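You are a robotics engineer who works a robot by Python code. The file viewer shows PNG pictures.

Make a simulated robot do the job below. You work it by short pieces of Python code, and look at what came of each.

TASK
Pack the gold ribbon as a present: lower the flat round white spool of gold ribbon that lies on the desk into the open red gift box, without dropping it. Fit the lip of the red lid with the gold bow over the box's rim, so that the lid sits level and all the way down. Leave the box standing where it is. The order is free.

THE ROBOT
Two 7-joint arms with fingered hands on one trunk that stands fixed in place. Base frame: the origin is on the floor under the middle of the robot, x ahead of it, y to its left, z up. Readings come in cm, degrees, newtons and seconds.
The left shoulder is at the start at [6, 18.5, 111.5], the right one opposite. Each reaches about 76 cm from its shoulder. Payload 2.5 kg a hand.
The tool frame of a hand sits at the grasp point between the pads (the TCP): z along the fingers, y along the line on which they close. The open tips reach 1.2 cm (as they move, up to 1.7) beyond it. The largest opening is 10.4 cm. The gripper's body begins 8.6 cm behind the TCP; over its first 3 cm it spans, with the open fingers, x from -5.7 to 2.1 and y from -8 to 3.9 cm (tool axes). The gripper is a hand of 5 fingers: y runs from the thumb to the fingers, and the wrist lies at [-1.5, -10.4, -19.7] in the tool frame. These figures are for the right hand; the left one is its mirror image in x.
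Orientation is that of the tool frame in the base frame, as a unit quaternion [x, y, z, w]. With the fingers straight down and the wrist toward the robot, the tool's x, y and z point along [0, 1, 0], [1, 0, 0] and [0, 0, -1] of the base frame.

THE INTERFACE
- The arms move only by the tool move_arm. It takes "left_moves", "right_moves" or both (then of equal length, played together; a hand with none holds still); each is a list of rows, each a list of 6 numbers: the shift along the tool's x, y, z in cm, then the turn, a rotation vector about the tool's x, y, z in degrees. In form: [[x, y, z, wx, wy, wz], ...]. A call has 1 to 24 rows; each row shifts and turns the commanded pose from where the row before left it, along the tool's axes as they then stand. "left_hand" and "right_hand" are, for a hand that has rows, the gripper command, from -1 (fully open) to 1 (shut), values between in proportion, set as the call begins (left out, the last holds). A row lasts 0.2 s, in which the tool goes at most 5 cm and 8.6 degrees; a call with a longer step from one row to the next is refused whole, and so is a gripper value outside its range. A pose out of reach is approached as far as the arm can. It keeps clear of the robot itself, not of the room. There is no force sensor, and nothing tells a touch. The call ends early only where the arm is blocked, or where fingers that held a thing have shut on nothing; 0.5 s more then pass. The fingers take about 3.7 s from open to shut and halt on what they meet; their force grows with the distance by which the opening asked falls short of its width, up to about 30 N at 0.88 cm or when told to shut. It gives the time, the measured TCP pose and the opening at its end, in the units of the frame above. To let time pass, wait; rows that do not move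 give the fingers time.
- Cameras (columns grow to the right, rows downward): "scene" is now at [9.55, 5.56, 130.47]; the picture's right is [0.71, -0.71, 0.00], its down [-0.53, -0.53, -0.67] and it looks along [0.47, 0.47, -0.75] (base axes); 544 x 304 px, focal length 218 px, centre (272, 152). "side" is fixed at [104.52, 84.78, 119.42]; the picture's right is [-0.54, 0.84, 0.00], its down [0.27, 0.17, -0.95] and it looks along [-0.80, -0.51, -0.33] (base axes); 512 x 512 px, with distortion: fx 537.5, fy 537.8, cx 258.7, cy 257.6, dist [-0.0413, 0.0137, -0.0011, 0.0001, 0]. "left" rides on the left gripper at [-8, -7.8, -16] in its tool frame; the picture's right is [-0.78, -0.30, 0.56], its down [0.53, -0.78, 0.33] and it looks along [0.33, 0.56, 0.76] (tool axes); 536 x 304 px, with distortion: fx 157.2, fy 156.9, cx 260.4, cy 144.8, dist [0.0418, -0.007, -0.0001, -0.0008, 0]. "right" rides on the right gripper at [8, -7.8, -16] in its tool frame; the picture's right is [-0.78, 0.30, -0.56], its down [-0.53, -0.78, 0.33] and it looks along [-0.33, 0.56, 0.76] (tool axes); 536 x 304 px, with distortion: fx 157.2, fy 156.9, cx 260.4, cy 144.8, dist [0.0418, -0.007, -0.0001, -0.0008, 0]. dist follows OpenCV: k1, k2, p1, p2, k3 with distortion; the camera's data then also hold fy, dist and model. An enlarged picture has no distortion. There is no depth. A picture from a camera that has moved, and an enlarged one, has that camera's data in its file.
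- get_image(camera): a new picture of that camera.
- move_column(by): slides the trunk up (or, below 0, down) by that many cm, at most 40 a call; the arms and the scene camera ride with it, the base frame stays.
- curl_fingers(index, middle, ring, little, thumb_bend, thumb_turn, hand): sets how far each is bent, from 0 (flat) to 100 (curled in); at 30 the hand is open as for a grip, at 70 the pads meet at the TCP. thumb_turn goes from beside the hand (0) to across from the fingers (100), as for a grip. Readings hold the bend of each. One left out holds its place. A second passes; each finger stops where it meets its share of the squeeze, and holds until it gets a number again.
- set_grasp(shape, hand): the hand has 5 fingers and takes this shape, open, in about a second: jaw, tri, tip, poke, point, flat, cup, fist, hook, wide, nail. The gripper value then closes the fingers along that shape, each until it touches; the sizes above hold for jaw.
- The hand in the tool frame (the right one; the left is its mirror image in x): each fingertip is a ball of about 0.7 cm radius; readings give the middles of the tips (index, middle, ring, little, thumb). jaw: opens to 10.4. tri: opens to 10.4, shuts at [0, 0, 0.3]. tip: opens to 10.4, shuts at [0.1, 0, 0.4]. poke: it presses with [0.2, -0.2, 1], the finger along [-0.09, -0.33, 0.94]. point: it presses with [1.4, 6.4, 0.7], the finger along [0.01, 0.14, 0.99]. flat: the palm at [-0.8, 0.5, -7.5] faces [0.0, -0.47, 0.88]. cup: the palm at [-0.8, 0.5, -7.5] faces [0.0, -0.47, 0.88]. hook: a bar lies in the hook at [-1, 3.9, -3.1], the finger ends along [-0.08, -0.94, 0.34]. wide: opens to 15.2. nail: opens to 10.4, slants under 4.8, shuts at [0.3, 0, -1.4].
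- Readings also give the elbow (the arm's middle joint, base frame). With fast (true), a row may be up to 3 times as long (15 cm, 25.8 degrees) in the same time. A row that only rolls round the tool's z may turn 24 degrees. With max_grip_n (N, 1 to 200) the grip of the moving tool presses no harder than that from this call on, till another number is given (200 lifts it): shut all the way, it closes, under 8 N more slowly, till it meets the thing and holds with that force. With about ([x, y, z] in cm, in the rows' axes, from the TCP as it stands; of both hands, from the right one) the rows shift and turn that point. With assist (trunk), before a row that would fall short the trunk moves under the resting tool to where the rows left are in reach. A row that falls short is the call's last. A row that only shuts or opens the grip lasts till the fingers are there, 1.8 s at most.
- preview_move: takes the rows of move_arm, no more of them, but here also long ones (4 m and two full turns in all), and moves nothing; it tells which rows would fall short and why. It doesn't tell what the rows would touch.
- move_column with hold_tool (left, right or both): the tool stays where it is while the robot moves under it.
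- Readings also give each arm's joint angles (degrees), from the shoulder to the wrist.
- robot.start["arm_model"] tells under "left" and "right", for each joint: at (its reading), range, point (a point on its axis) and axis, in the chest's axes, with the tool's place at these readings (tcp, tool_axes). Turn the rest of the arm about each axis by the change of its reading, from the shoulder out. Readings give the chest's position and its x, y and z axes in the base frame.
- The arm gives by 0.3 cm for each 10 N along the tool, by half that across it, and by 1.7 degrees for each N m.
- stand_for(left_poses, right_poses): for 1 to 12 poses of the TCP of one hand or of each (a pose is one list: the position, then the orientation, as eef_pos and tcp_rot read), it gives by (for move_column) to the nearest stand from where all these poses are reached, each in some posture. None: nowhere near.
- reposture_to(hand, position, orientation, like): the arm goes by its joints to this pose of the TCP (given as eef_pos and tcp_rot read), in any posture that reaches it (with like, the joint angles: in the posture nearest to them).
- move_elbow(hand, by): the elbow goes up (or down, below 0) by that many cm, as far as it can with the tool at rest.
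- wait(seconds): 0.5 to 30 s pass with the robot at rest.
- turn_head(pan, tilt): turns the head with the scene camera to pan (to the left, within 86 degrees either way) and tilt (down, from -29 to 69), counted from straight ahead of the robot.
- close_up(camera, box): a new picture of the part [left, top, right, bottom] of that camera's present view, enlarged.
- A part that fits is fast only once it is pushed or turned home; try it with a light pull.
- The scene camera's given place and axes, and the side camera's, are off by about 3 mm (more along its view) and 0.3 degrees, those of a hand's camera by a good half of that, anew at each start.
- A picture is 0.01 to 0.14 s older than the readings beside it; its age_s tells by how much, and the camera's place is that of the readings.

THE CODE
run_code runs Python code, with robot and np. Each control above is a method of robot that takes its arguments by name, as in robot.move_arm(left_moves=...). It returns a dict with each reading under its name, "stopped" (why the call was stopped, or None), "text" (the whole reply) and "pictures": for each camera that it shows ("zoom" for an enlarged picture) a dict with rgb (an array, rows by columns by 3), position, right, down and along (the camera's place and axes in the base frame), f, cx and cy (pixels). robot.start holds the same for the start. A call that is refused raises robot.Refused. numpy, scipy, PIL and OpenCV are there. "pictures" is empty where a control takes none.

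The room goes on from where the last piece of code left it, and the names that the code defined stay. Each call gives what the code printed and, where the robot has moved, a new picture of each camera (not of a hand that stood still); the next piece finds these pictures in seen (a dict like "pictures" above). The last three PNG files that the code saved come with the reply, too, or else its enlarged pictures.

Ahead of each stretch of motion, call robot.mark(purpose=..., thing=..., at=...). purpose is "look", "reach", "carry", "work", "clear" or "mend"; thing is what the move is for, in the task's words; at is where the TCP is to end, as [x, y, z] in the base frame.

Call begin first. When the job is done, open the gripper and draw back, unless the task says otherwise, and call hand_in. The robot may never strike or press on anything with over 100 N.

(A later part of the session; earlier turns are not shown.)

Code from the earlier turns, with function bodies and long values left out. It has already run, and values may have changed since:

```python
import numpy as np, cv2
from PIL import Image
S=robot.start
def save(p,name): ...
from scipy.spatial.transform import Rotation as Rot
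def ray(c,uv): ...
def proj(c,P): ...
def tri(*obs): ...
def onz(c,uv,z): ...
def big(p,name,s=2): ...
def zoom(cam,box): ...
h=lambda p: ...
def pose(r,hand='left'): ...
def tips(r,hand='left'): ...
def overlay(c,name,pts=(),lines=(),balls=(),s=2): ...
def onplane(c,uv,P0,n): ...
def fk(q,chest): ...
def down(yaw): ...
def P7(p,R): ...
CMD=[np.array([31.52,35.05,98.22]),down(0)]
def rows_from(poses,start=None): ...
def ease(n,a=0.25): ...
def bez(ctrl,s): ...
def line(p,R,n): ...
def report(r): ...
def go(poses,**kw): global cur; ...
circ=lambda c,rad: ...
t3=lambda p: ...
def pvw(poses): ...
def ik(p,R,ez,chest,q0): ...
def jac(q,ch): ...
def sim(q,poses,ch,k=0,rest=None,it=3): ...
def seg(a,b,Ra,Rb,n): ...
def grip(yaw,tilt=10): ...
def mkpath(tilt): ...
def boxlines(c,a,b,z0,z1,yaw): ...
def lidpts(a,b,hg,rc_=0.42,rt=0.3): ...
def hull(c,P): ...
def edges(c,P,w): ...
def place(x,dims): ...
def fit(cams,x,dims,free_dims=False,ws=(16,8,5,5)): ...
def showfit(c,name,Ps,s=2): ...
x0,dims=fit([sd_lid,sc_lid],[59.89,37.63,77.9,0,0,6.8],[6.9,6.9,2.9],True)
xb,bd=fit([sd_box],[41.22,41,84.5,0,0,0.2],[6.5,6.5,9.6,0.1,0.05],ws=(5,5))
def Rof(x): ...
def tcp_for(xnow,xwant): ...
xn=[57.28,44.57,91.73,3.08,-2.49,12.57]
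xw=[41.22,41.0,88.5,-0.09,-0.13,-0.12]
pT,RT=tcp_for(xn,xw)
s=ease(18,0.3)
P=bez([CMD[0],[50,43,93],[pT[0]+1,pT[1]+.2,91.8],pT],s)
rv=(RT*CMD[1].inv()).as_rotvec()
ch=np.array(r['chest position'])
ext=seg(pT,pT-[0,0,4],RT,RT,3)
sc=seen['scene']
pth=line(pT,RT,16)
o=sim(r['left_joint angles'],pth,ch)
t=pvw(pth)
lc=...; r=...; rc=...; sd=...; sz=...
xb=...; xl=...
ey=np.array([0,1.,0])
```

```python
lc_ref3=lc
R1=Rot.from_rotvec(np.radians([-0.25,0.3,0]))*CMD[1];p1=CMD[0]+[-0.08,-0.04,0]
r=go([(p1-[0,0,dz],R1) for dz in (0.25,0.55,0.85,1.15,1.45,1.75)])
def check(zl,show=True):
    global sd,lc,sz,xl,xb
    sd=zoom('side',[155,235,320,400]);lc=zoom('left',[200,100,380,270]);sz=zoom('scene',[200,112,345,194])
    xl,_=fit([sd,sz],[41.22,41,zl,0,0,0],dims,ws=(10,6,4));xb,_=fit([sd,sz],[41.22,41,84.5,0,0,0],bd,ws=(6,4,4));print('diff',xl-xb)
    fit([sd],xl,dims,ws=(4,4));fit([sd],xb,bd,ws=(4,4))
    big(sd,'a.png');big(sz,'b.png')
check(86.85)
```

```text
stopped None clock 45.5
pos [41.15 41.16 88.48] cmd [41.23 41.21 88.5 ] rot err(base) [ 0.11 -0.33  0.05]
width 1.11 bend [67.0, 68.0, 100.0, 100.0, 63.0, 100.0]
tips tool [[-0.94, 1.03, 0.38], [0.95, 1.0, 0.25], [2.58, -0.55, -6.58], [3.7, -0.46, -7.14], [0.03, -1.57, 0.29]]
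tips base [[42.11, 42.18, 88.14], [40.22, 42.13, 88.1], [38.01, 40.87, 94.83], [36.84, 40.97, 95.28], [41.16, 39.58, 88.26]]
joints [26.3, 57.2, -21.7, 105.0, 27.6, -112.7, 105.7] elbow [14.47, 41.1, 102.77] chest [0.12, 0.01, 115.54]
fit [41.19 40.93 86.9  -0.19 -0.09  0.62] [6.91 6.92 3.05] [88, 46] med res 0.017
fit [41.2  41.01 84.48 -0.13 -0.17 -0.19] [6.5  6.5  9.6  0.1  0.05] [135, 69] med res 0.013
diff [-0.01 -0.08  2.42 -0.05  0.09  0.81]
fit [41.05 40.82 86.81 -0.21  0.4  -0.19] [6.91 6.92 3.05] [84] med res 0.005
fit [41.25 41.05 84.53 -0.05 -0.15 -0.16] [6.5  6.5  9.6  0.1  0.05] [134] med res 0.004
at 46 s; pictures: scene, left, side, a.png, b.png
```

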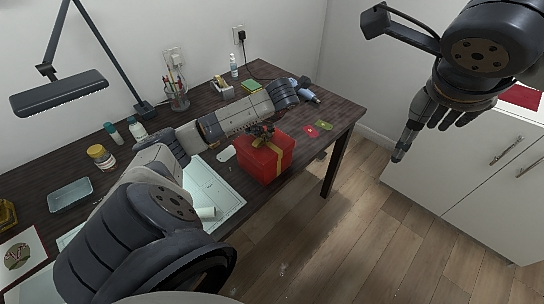

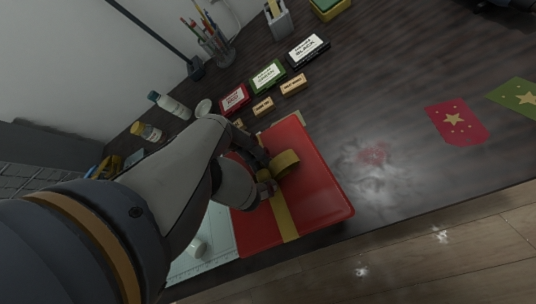

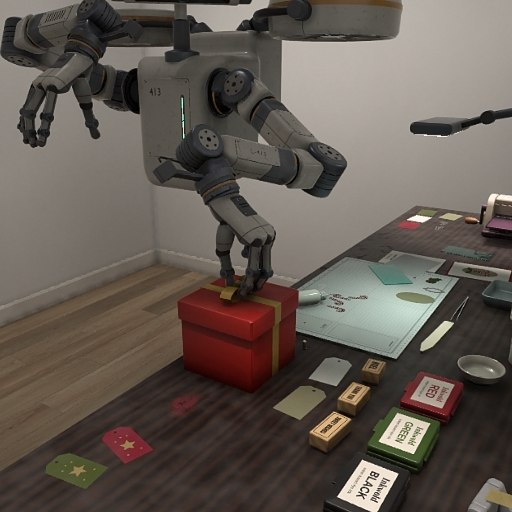

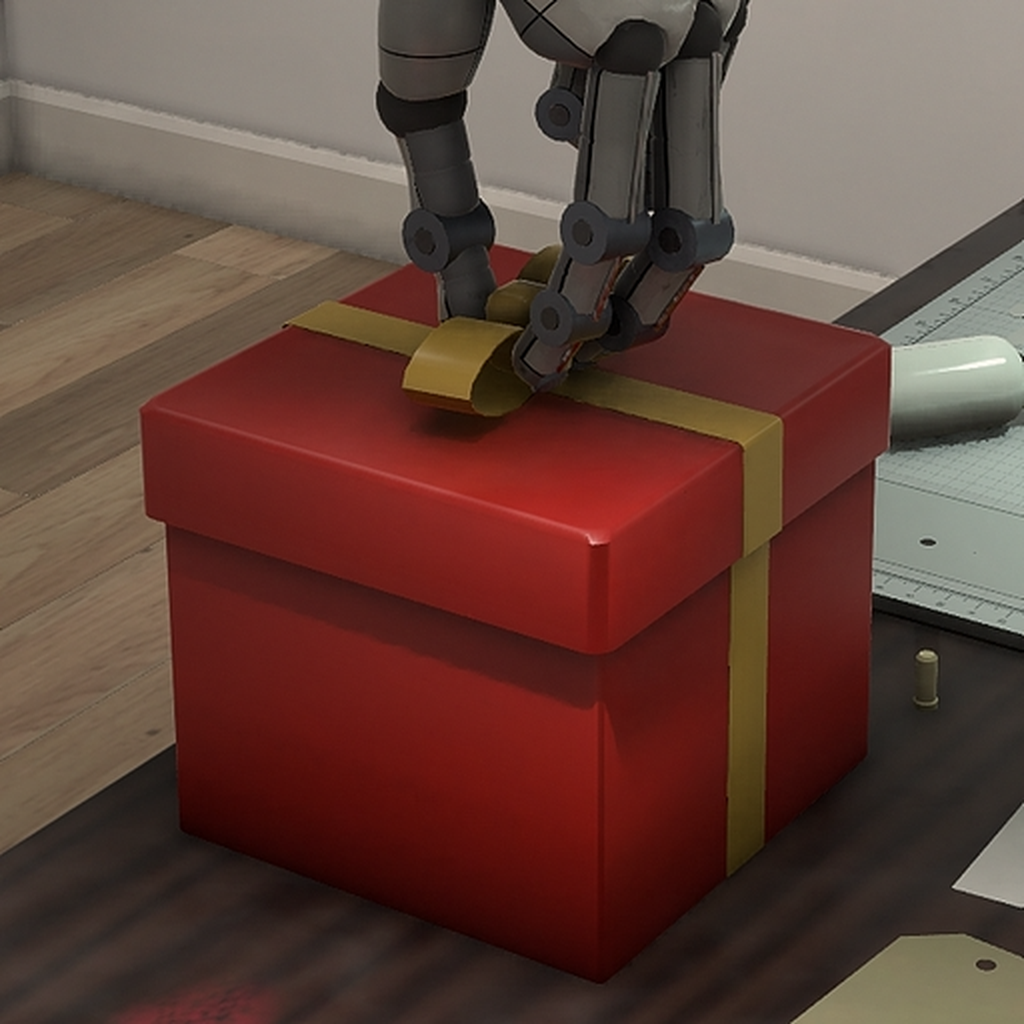

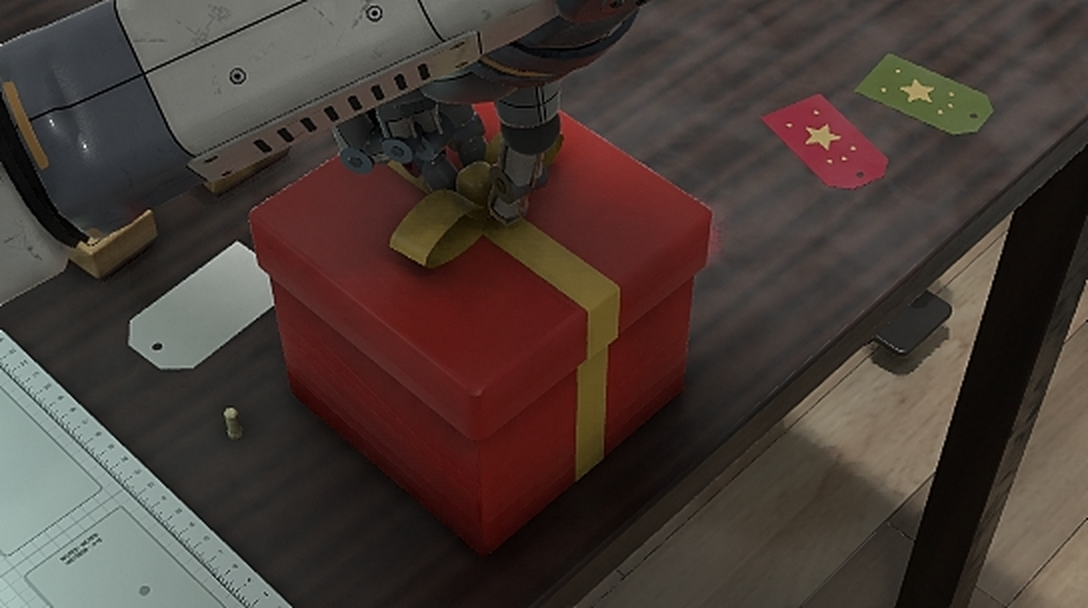

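```python
p2=CMD[0]+[0,0.05,-2.4]
robot.mark(purpose='work',thing='red lid with the gold bow',at=[float(x) for x in p2])
r=go(line(p2,CMD[1],8))
check(84.9)
Image.fromarray(np.vstack([lc_ref3['rgb'],lc['rgb']]).astype(np.uint8)).resize((1072,1216),Image.LANCZOS).save('c.png')
```

```text
stopped None clock 47.3
pos [41.27 41.16 86.46] cmd [41.23 41.26 86.1 ] rot err(base) [ 0.11 -0.56  0.17]
width 1.11 bend [67.0, 68.0, 100.0, 100.0, 63.0, 100.0]
tips tool [[-0.94, 1.03, 0.38], [0.95, 1.0, 0.25], [2.58, -0.55, -6.58], [3.7, -0.46, -7.14], [0.03, -1.57, 0.29]]
tips base [[42.23, 42.19, 86.12], [40.34, 42.13, 86.08], [38.1, 40.87, 92.79], [36.93, 40.96, 93.25], [41.29, 39.58, 86.24]]
joints [23.7, 56.4, -22.2, 103.6, 26.0, -109.3, 106.9] elbow [14.25, 40.42, 101.76] chest [-0.02, -0.14, 115.48]
fit [41.23 40.95 84.91 -0.11 -0.63  0.6 ] [6.91 6.92 3.05] [82, 43] med res 0.021
fit [41.24 41.05 84.5  -0.22  0.09 -0.21] [6.5  6.5  9.6  0.1  0.05] [112, 72] med res 0.015
diff [-0.02 -0.1   0.41  0.11 -0.72  0.81]
fit [41.05 40.82 84.8  -0.15 -0.15 -0.3 ] [6.91 6.92 3.05] [83] med res 0.004
fit [41.25 41.05 84.51 -0.01 -0.21 -0.2 ] [6.5  6.5  9.6  0.1  0.05] [112] med res 0.005
at 47 s; pictures: scene, left, side, a.png, b.png, c.png
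```

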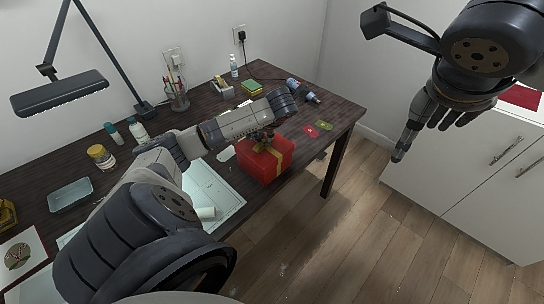

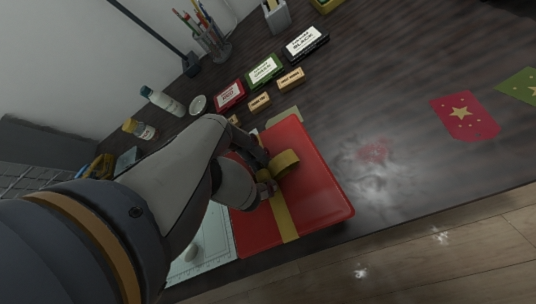

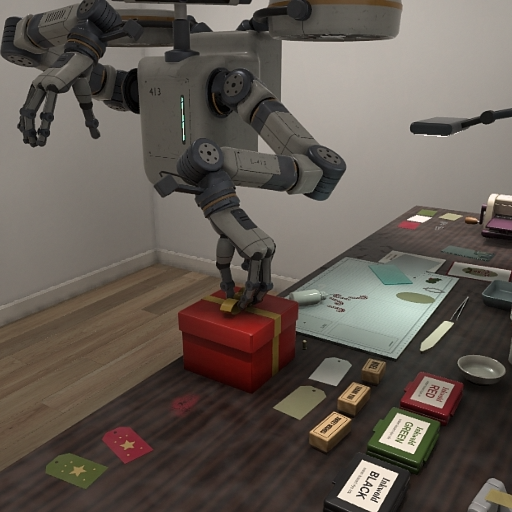

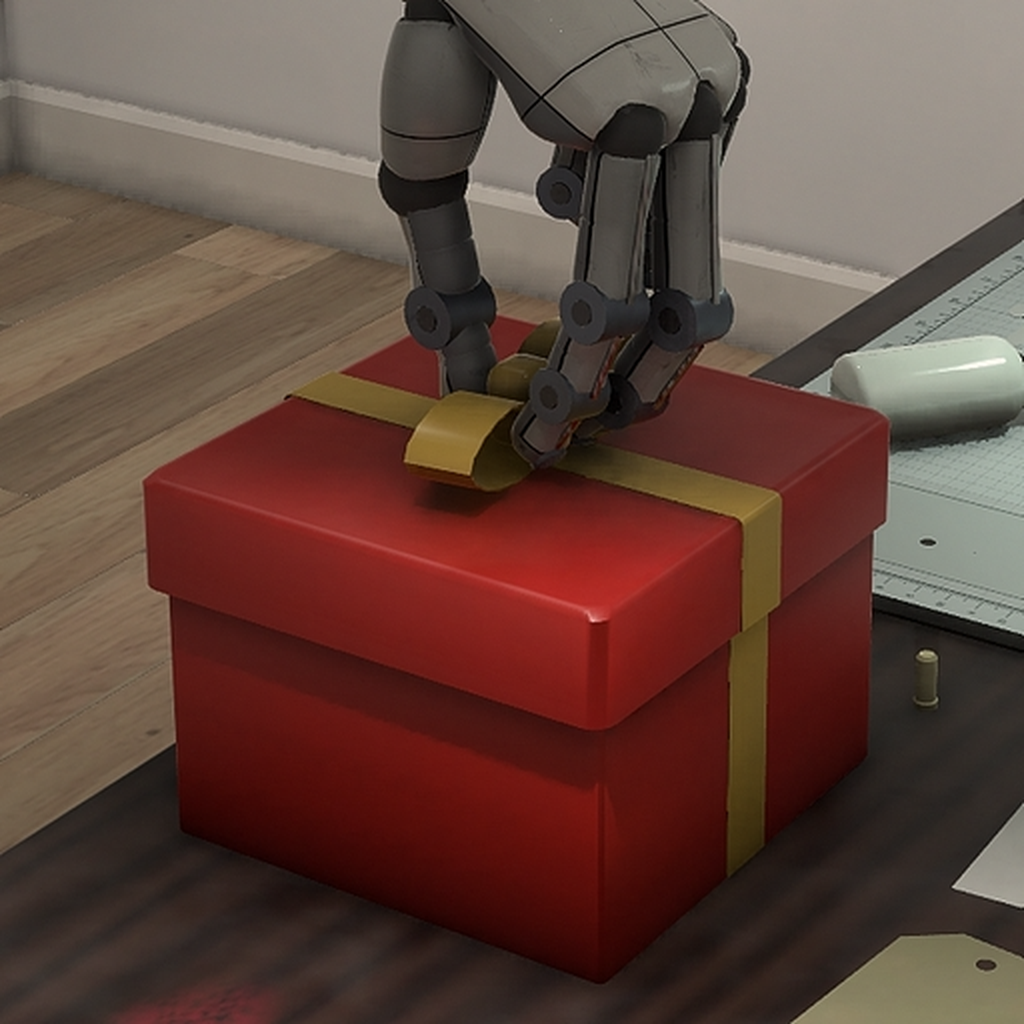

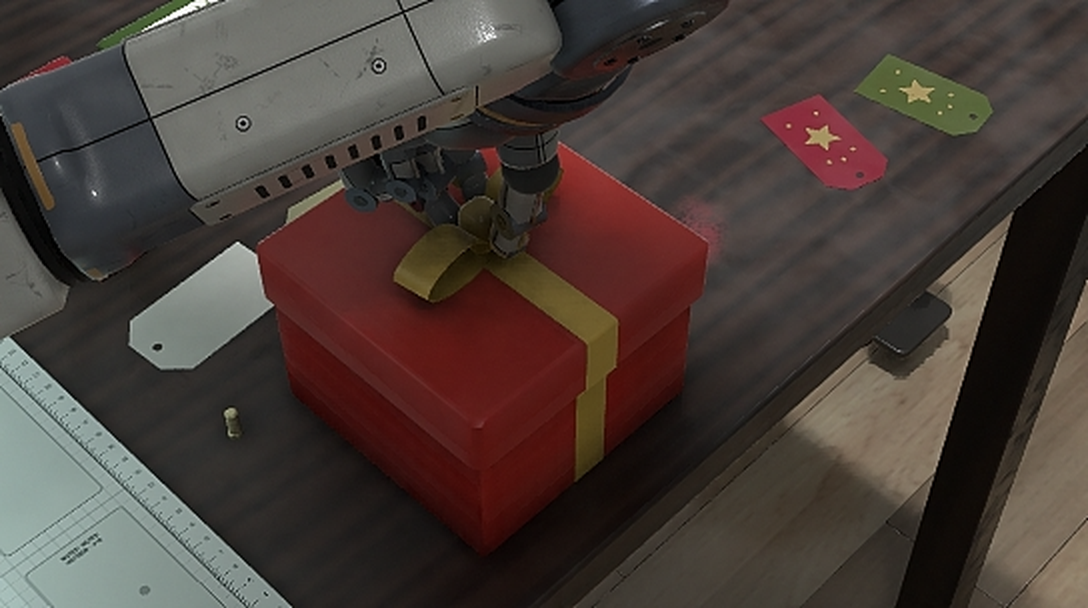

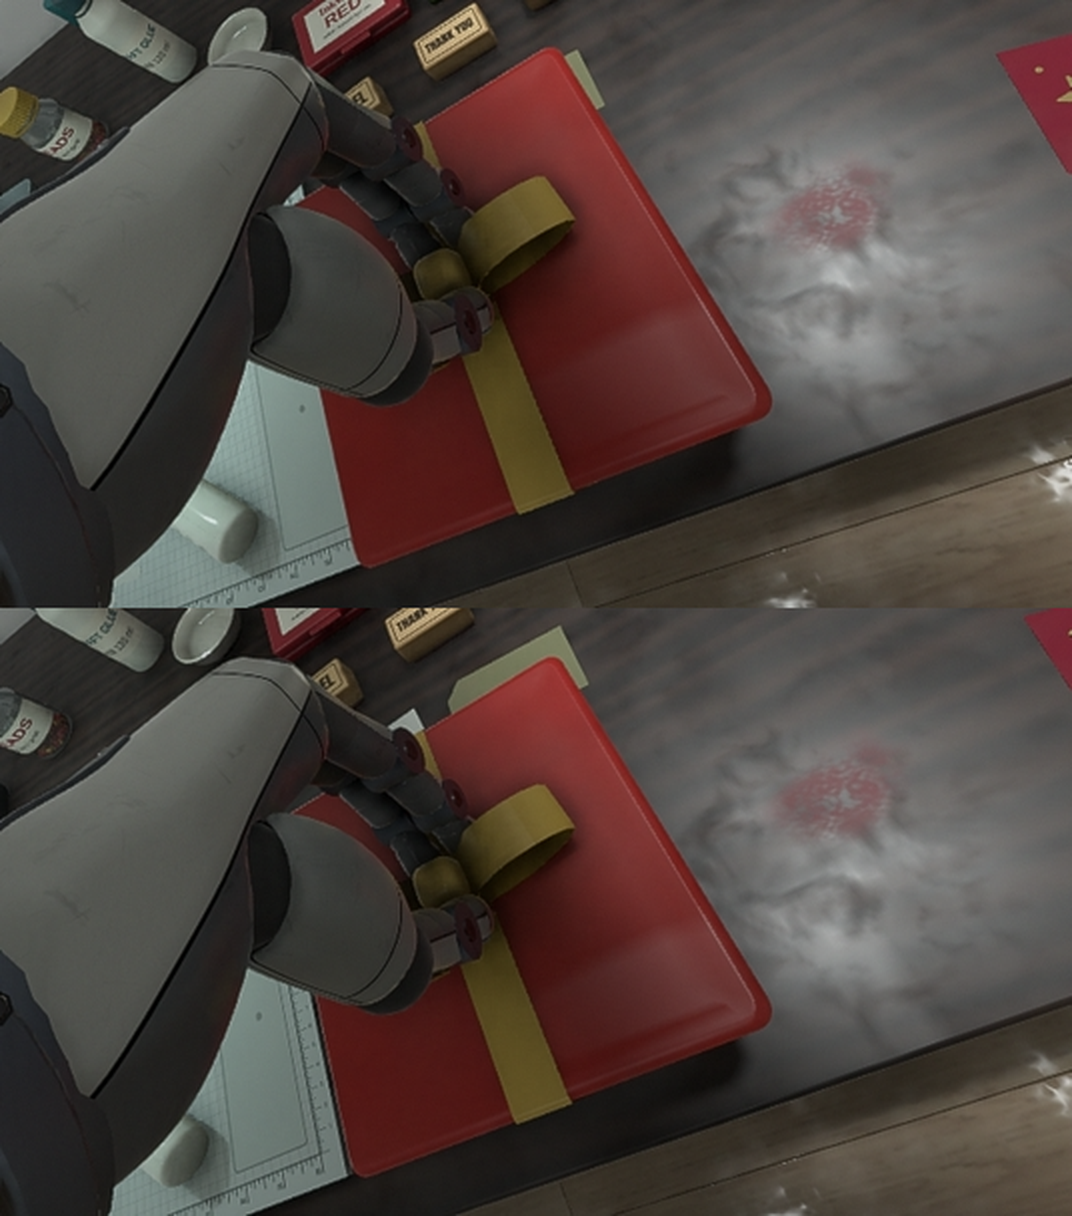

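```python
pa=CMD[0]+[0,0,0.38];Ra=CMD[1];pe=pa+[0,0,9]
Re=Rot.from_euler('z',-20,degrees=True)*Ra
s=ease(9,0.3);u=np.clip((s-0.2)/0.8,0,1)
up=[(pa+(pe-pa)*t,Rot.from_euler('z',-20*w,degrees=True)*Ra*Rot.from_euler('y',8*w,degrees=True)) for t,w in zip(s,u)]
pth=[(pa,Ra)]*4+up
o=sim(r['left_joint angles'],pth,np.array(r['chest position']));print(o[:,5].round(0),np.abs(np.diff(o,axis=0)).max(0),o[-1])
t=pvw(pth);print(t)
if 'every row' in t and np.abs(np.diff(o,axis=0)).max()<15:
    robot.mark(purpose='clear',thing='red lid with the gold bow',at=[float(x) for x in pe])
    r=go(pth,left_hand=0.1)
    check(84.9)
    now=robot.get_image(camera='side')['pictures']['side']
    Image.fromarray(np.vstack([np.asarray(S['pictures']['side']['rgb'])[190:],np.asarray(now['rgb'])[190:]]).astype(np.uint8)).resize((1024,1288),Image.LANCZOS).save('c.png')
```

```text
[-110. -110. -110. -110. -110. -111. -113. -113. -114. -115. -115. -115.
 -115.] [3.27 1.8  2.06 0.83 2.54 1.34 4.76] [  38.7    63.93  -24.67  107.04   37.32 -114.93   82.34]
every row is in reach
stopped None clock 50.3
pos [41.21 41.34 95.45] cmd [41.23 41.26 95.48] rot err(base) [ 0.03 -0.41 -0.26]
width 4.65 bend [52.0, 52.0, 95.0, 96.0, 52.0, 100.0]
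tips tool [[-0.8, 2.95, 0.45], [0.93, 3.13, 0.33], [2.55, -0.72, -5.57], [3.56, -0.84, -6.29], [-0.04, -3.03, 0.3]]
tips base [[42.93, 43.83, 94.83], [41.37, 44.59, 95.03], [38.92, 41.67, 101.17], [37.98, 41.92, 101.94], [40.21, 38.47, 95.29]]
joints [41.6, 66.9, -29.8, 107.5, 40.8, -112.6, 85.2] elbow [15.0, 42.9, 108.01] chest [-0.06, -0.01, 115.55]
fit [41.25 40.9  84.89 -0.13 -0.14 -0.07] [6.91 6.92 3.05] [99, 67] med res 0.029
fit [41.25 41.06 84.51 -0.36  0.2  -0.16] [6.5  6.5  9.6  0.1  0.05] [117, 81] med res 0.019
diff [ 0.   -0.16  0.37  0.23 -0.34  0.09]
fit [41.05 40.81 84.81 -0.1  -0.11 -0.36] [6.91 6.92 3.05] [98] med res 0.004
fit [41.27 41.07 84.53 -0.09 -0.11 -0.16] [6.5  6.5  9.6  0.1  0.05] [118] med res 0.005
at 50 s; pictures: scene, left, side, a.png, b.png, c.png
```

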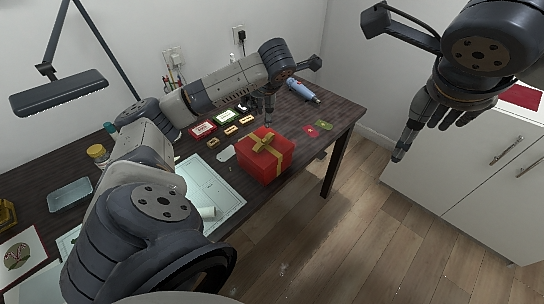

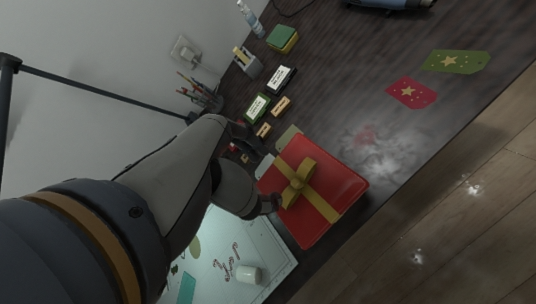

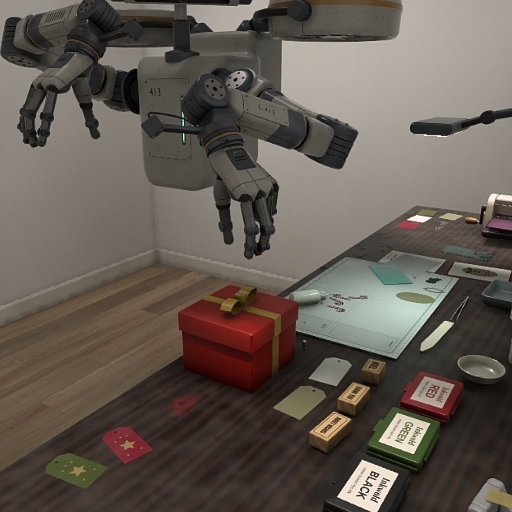

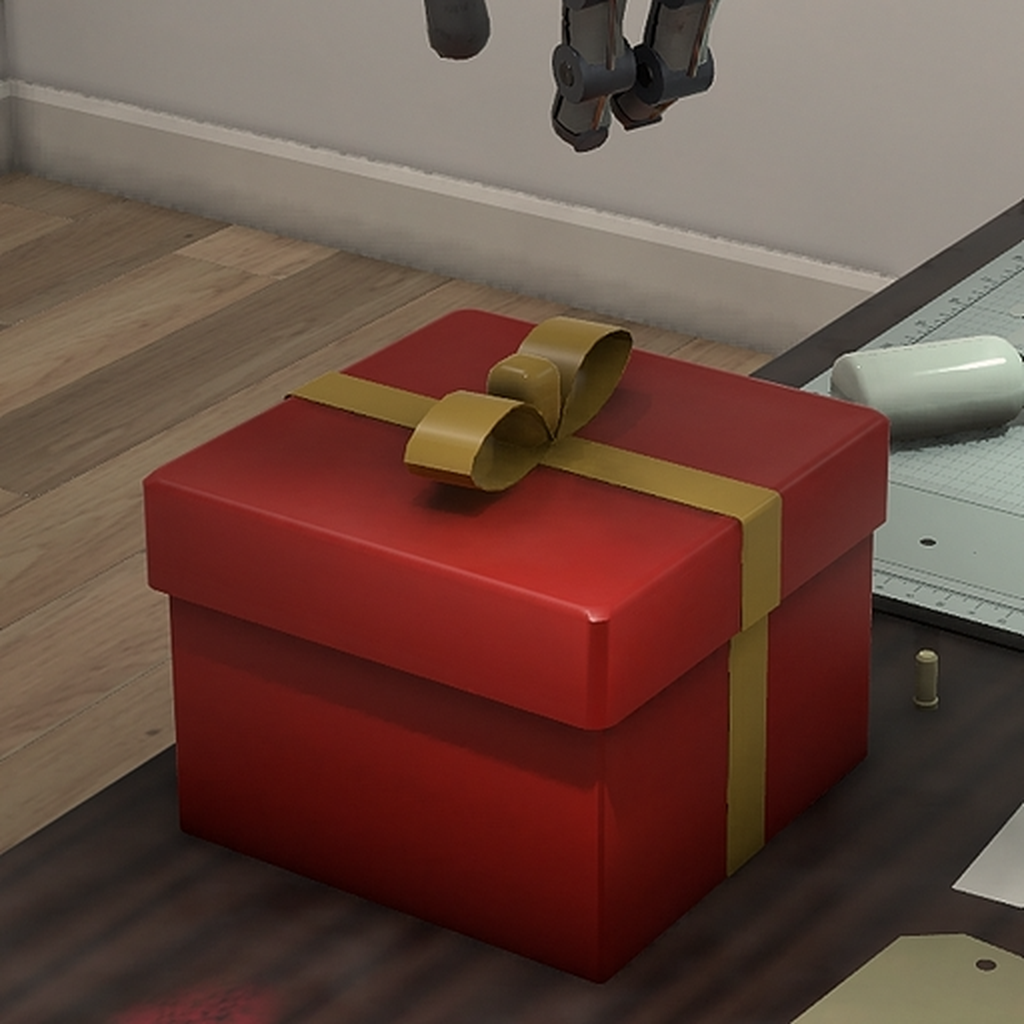

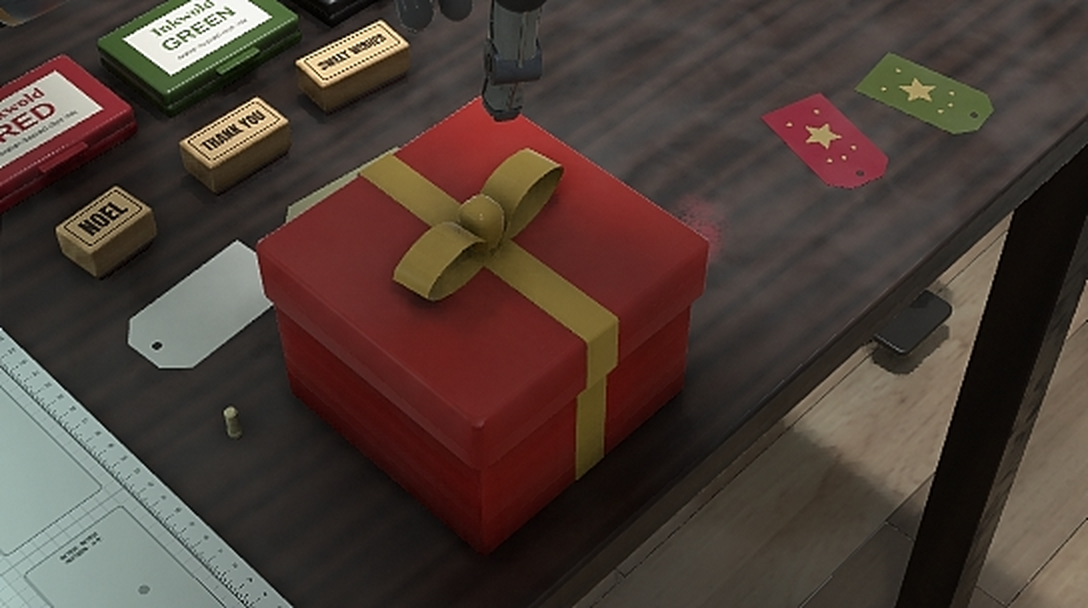

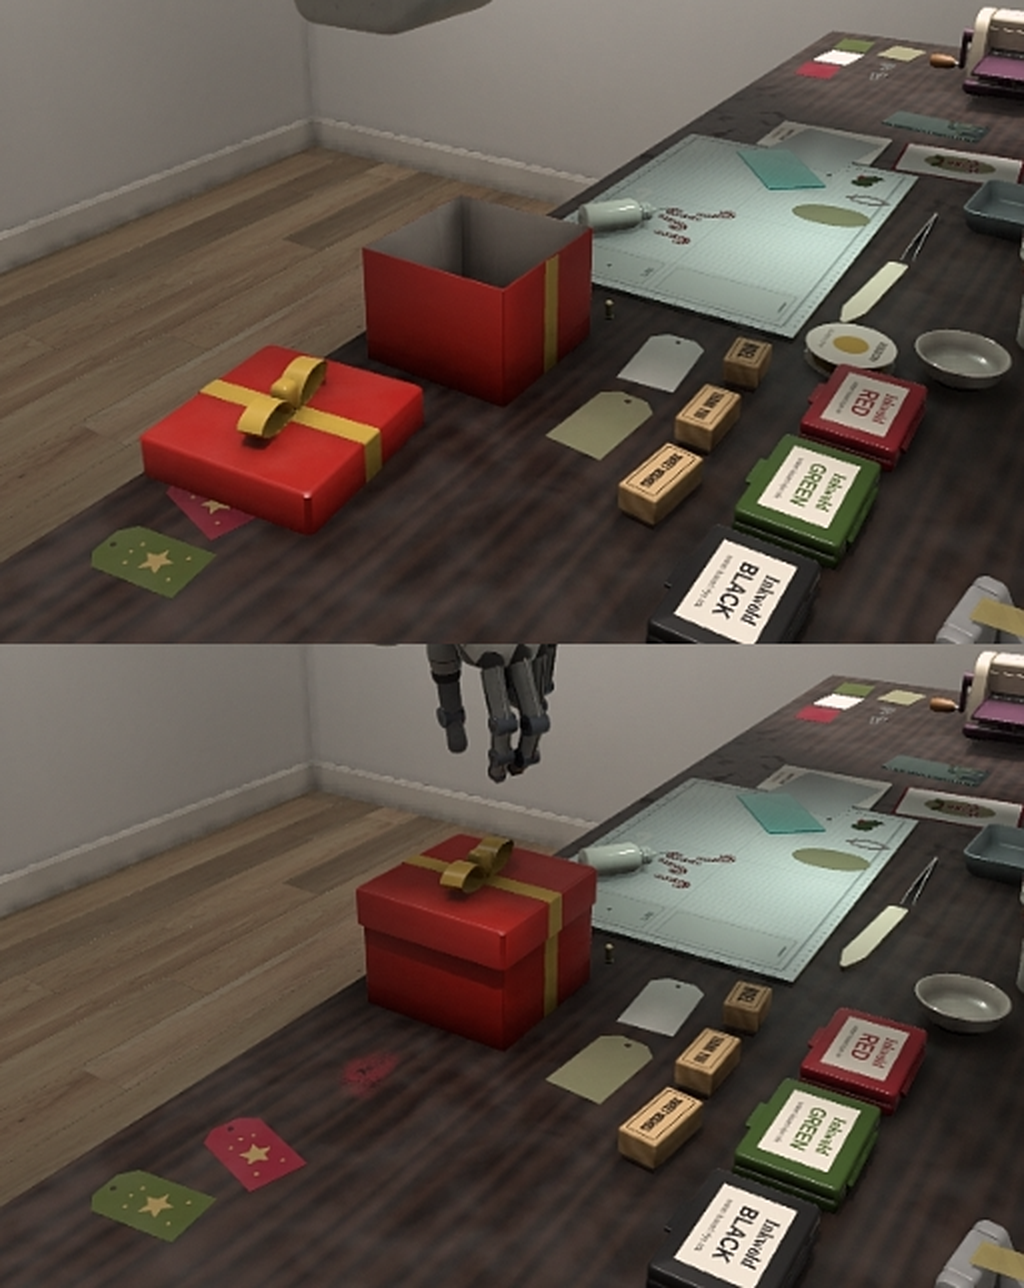

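Request:
hand_in()

```text
Handed in.
```

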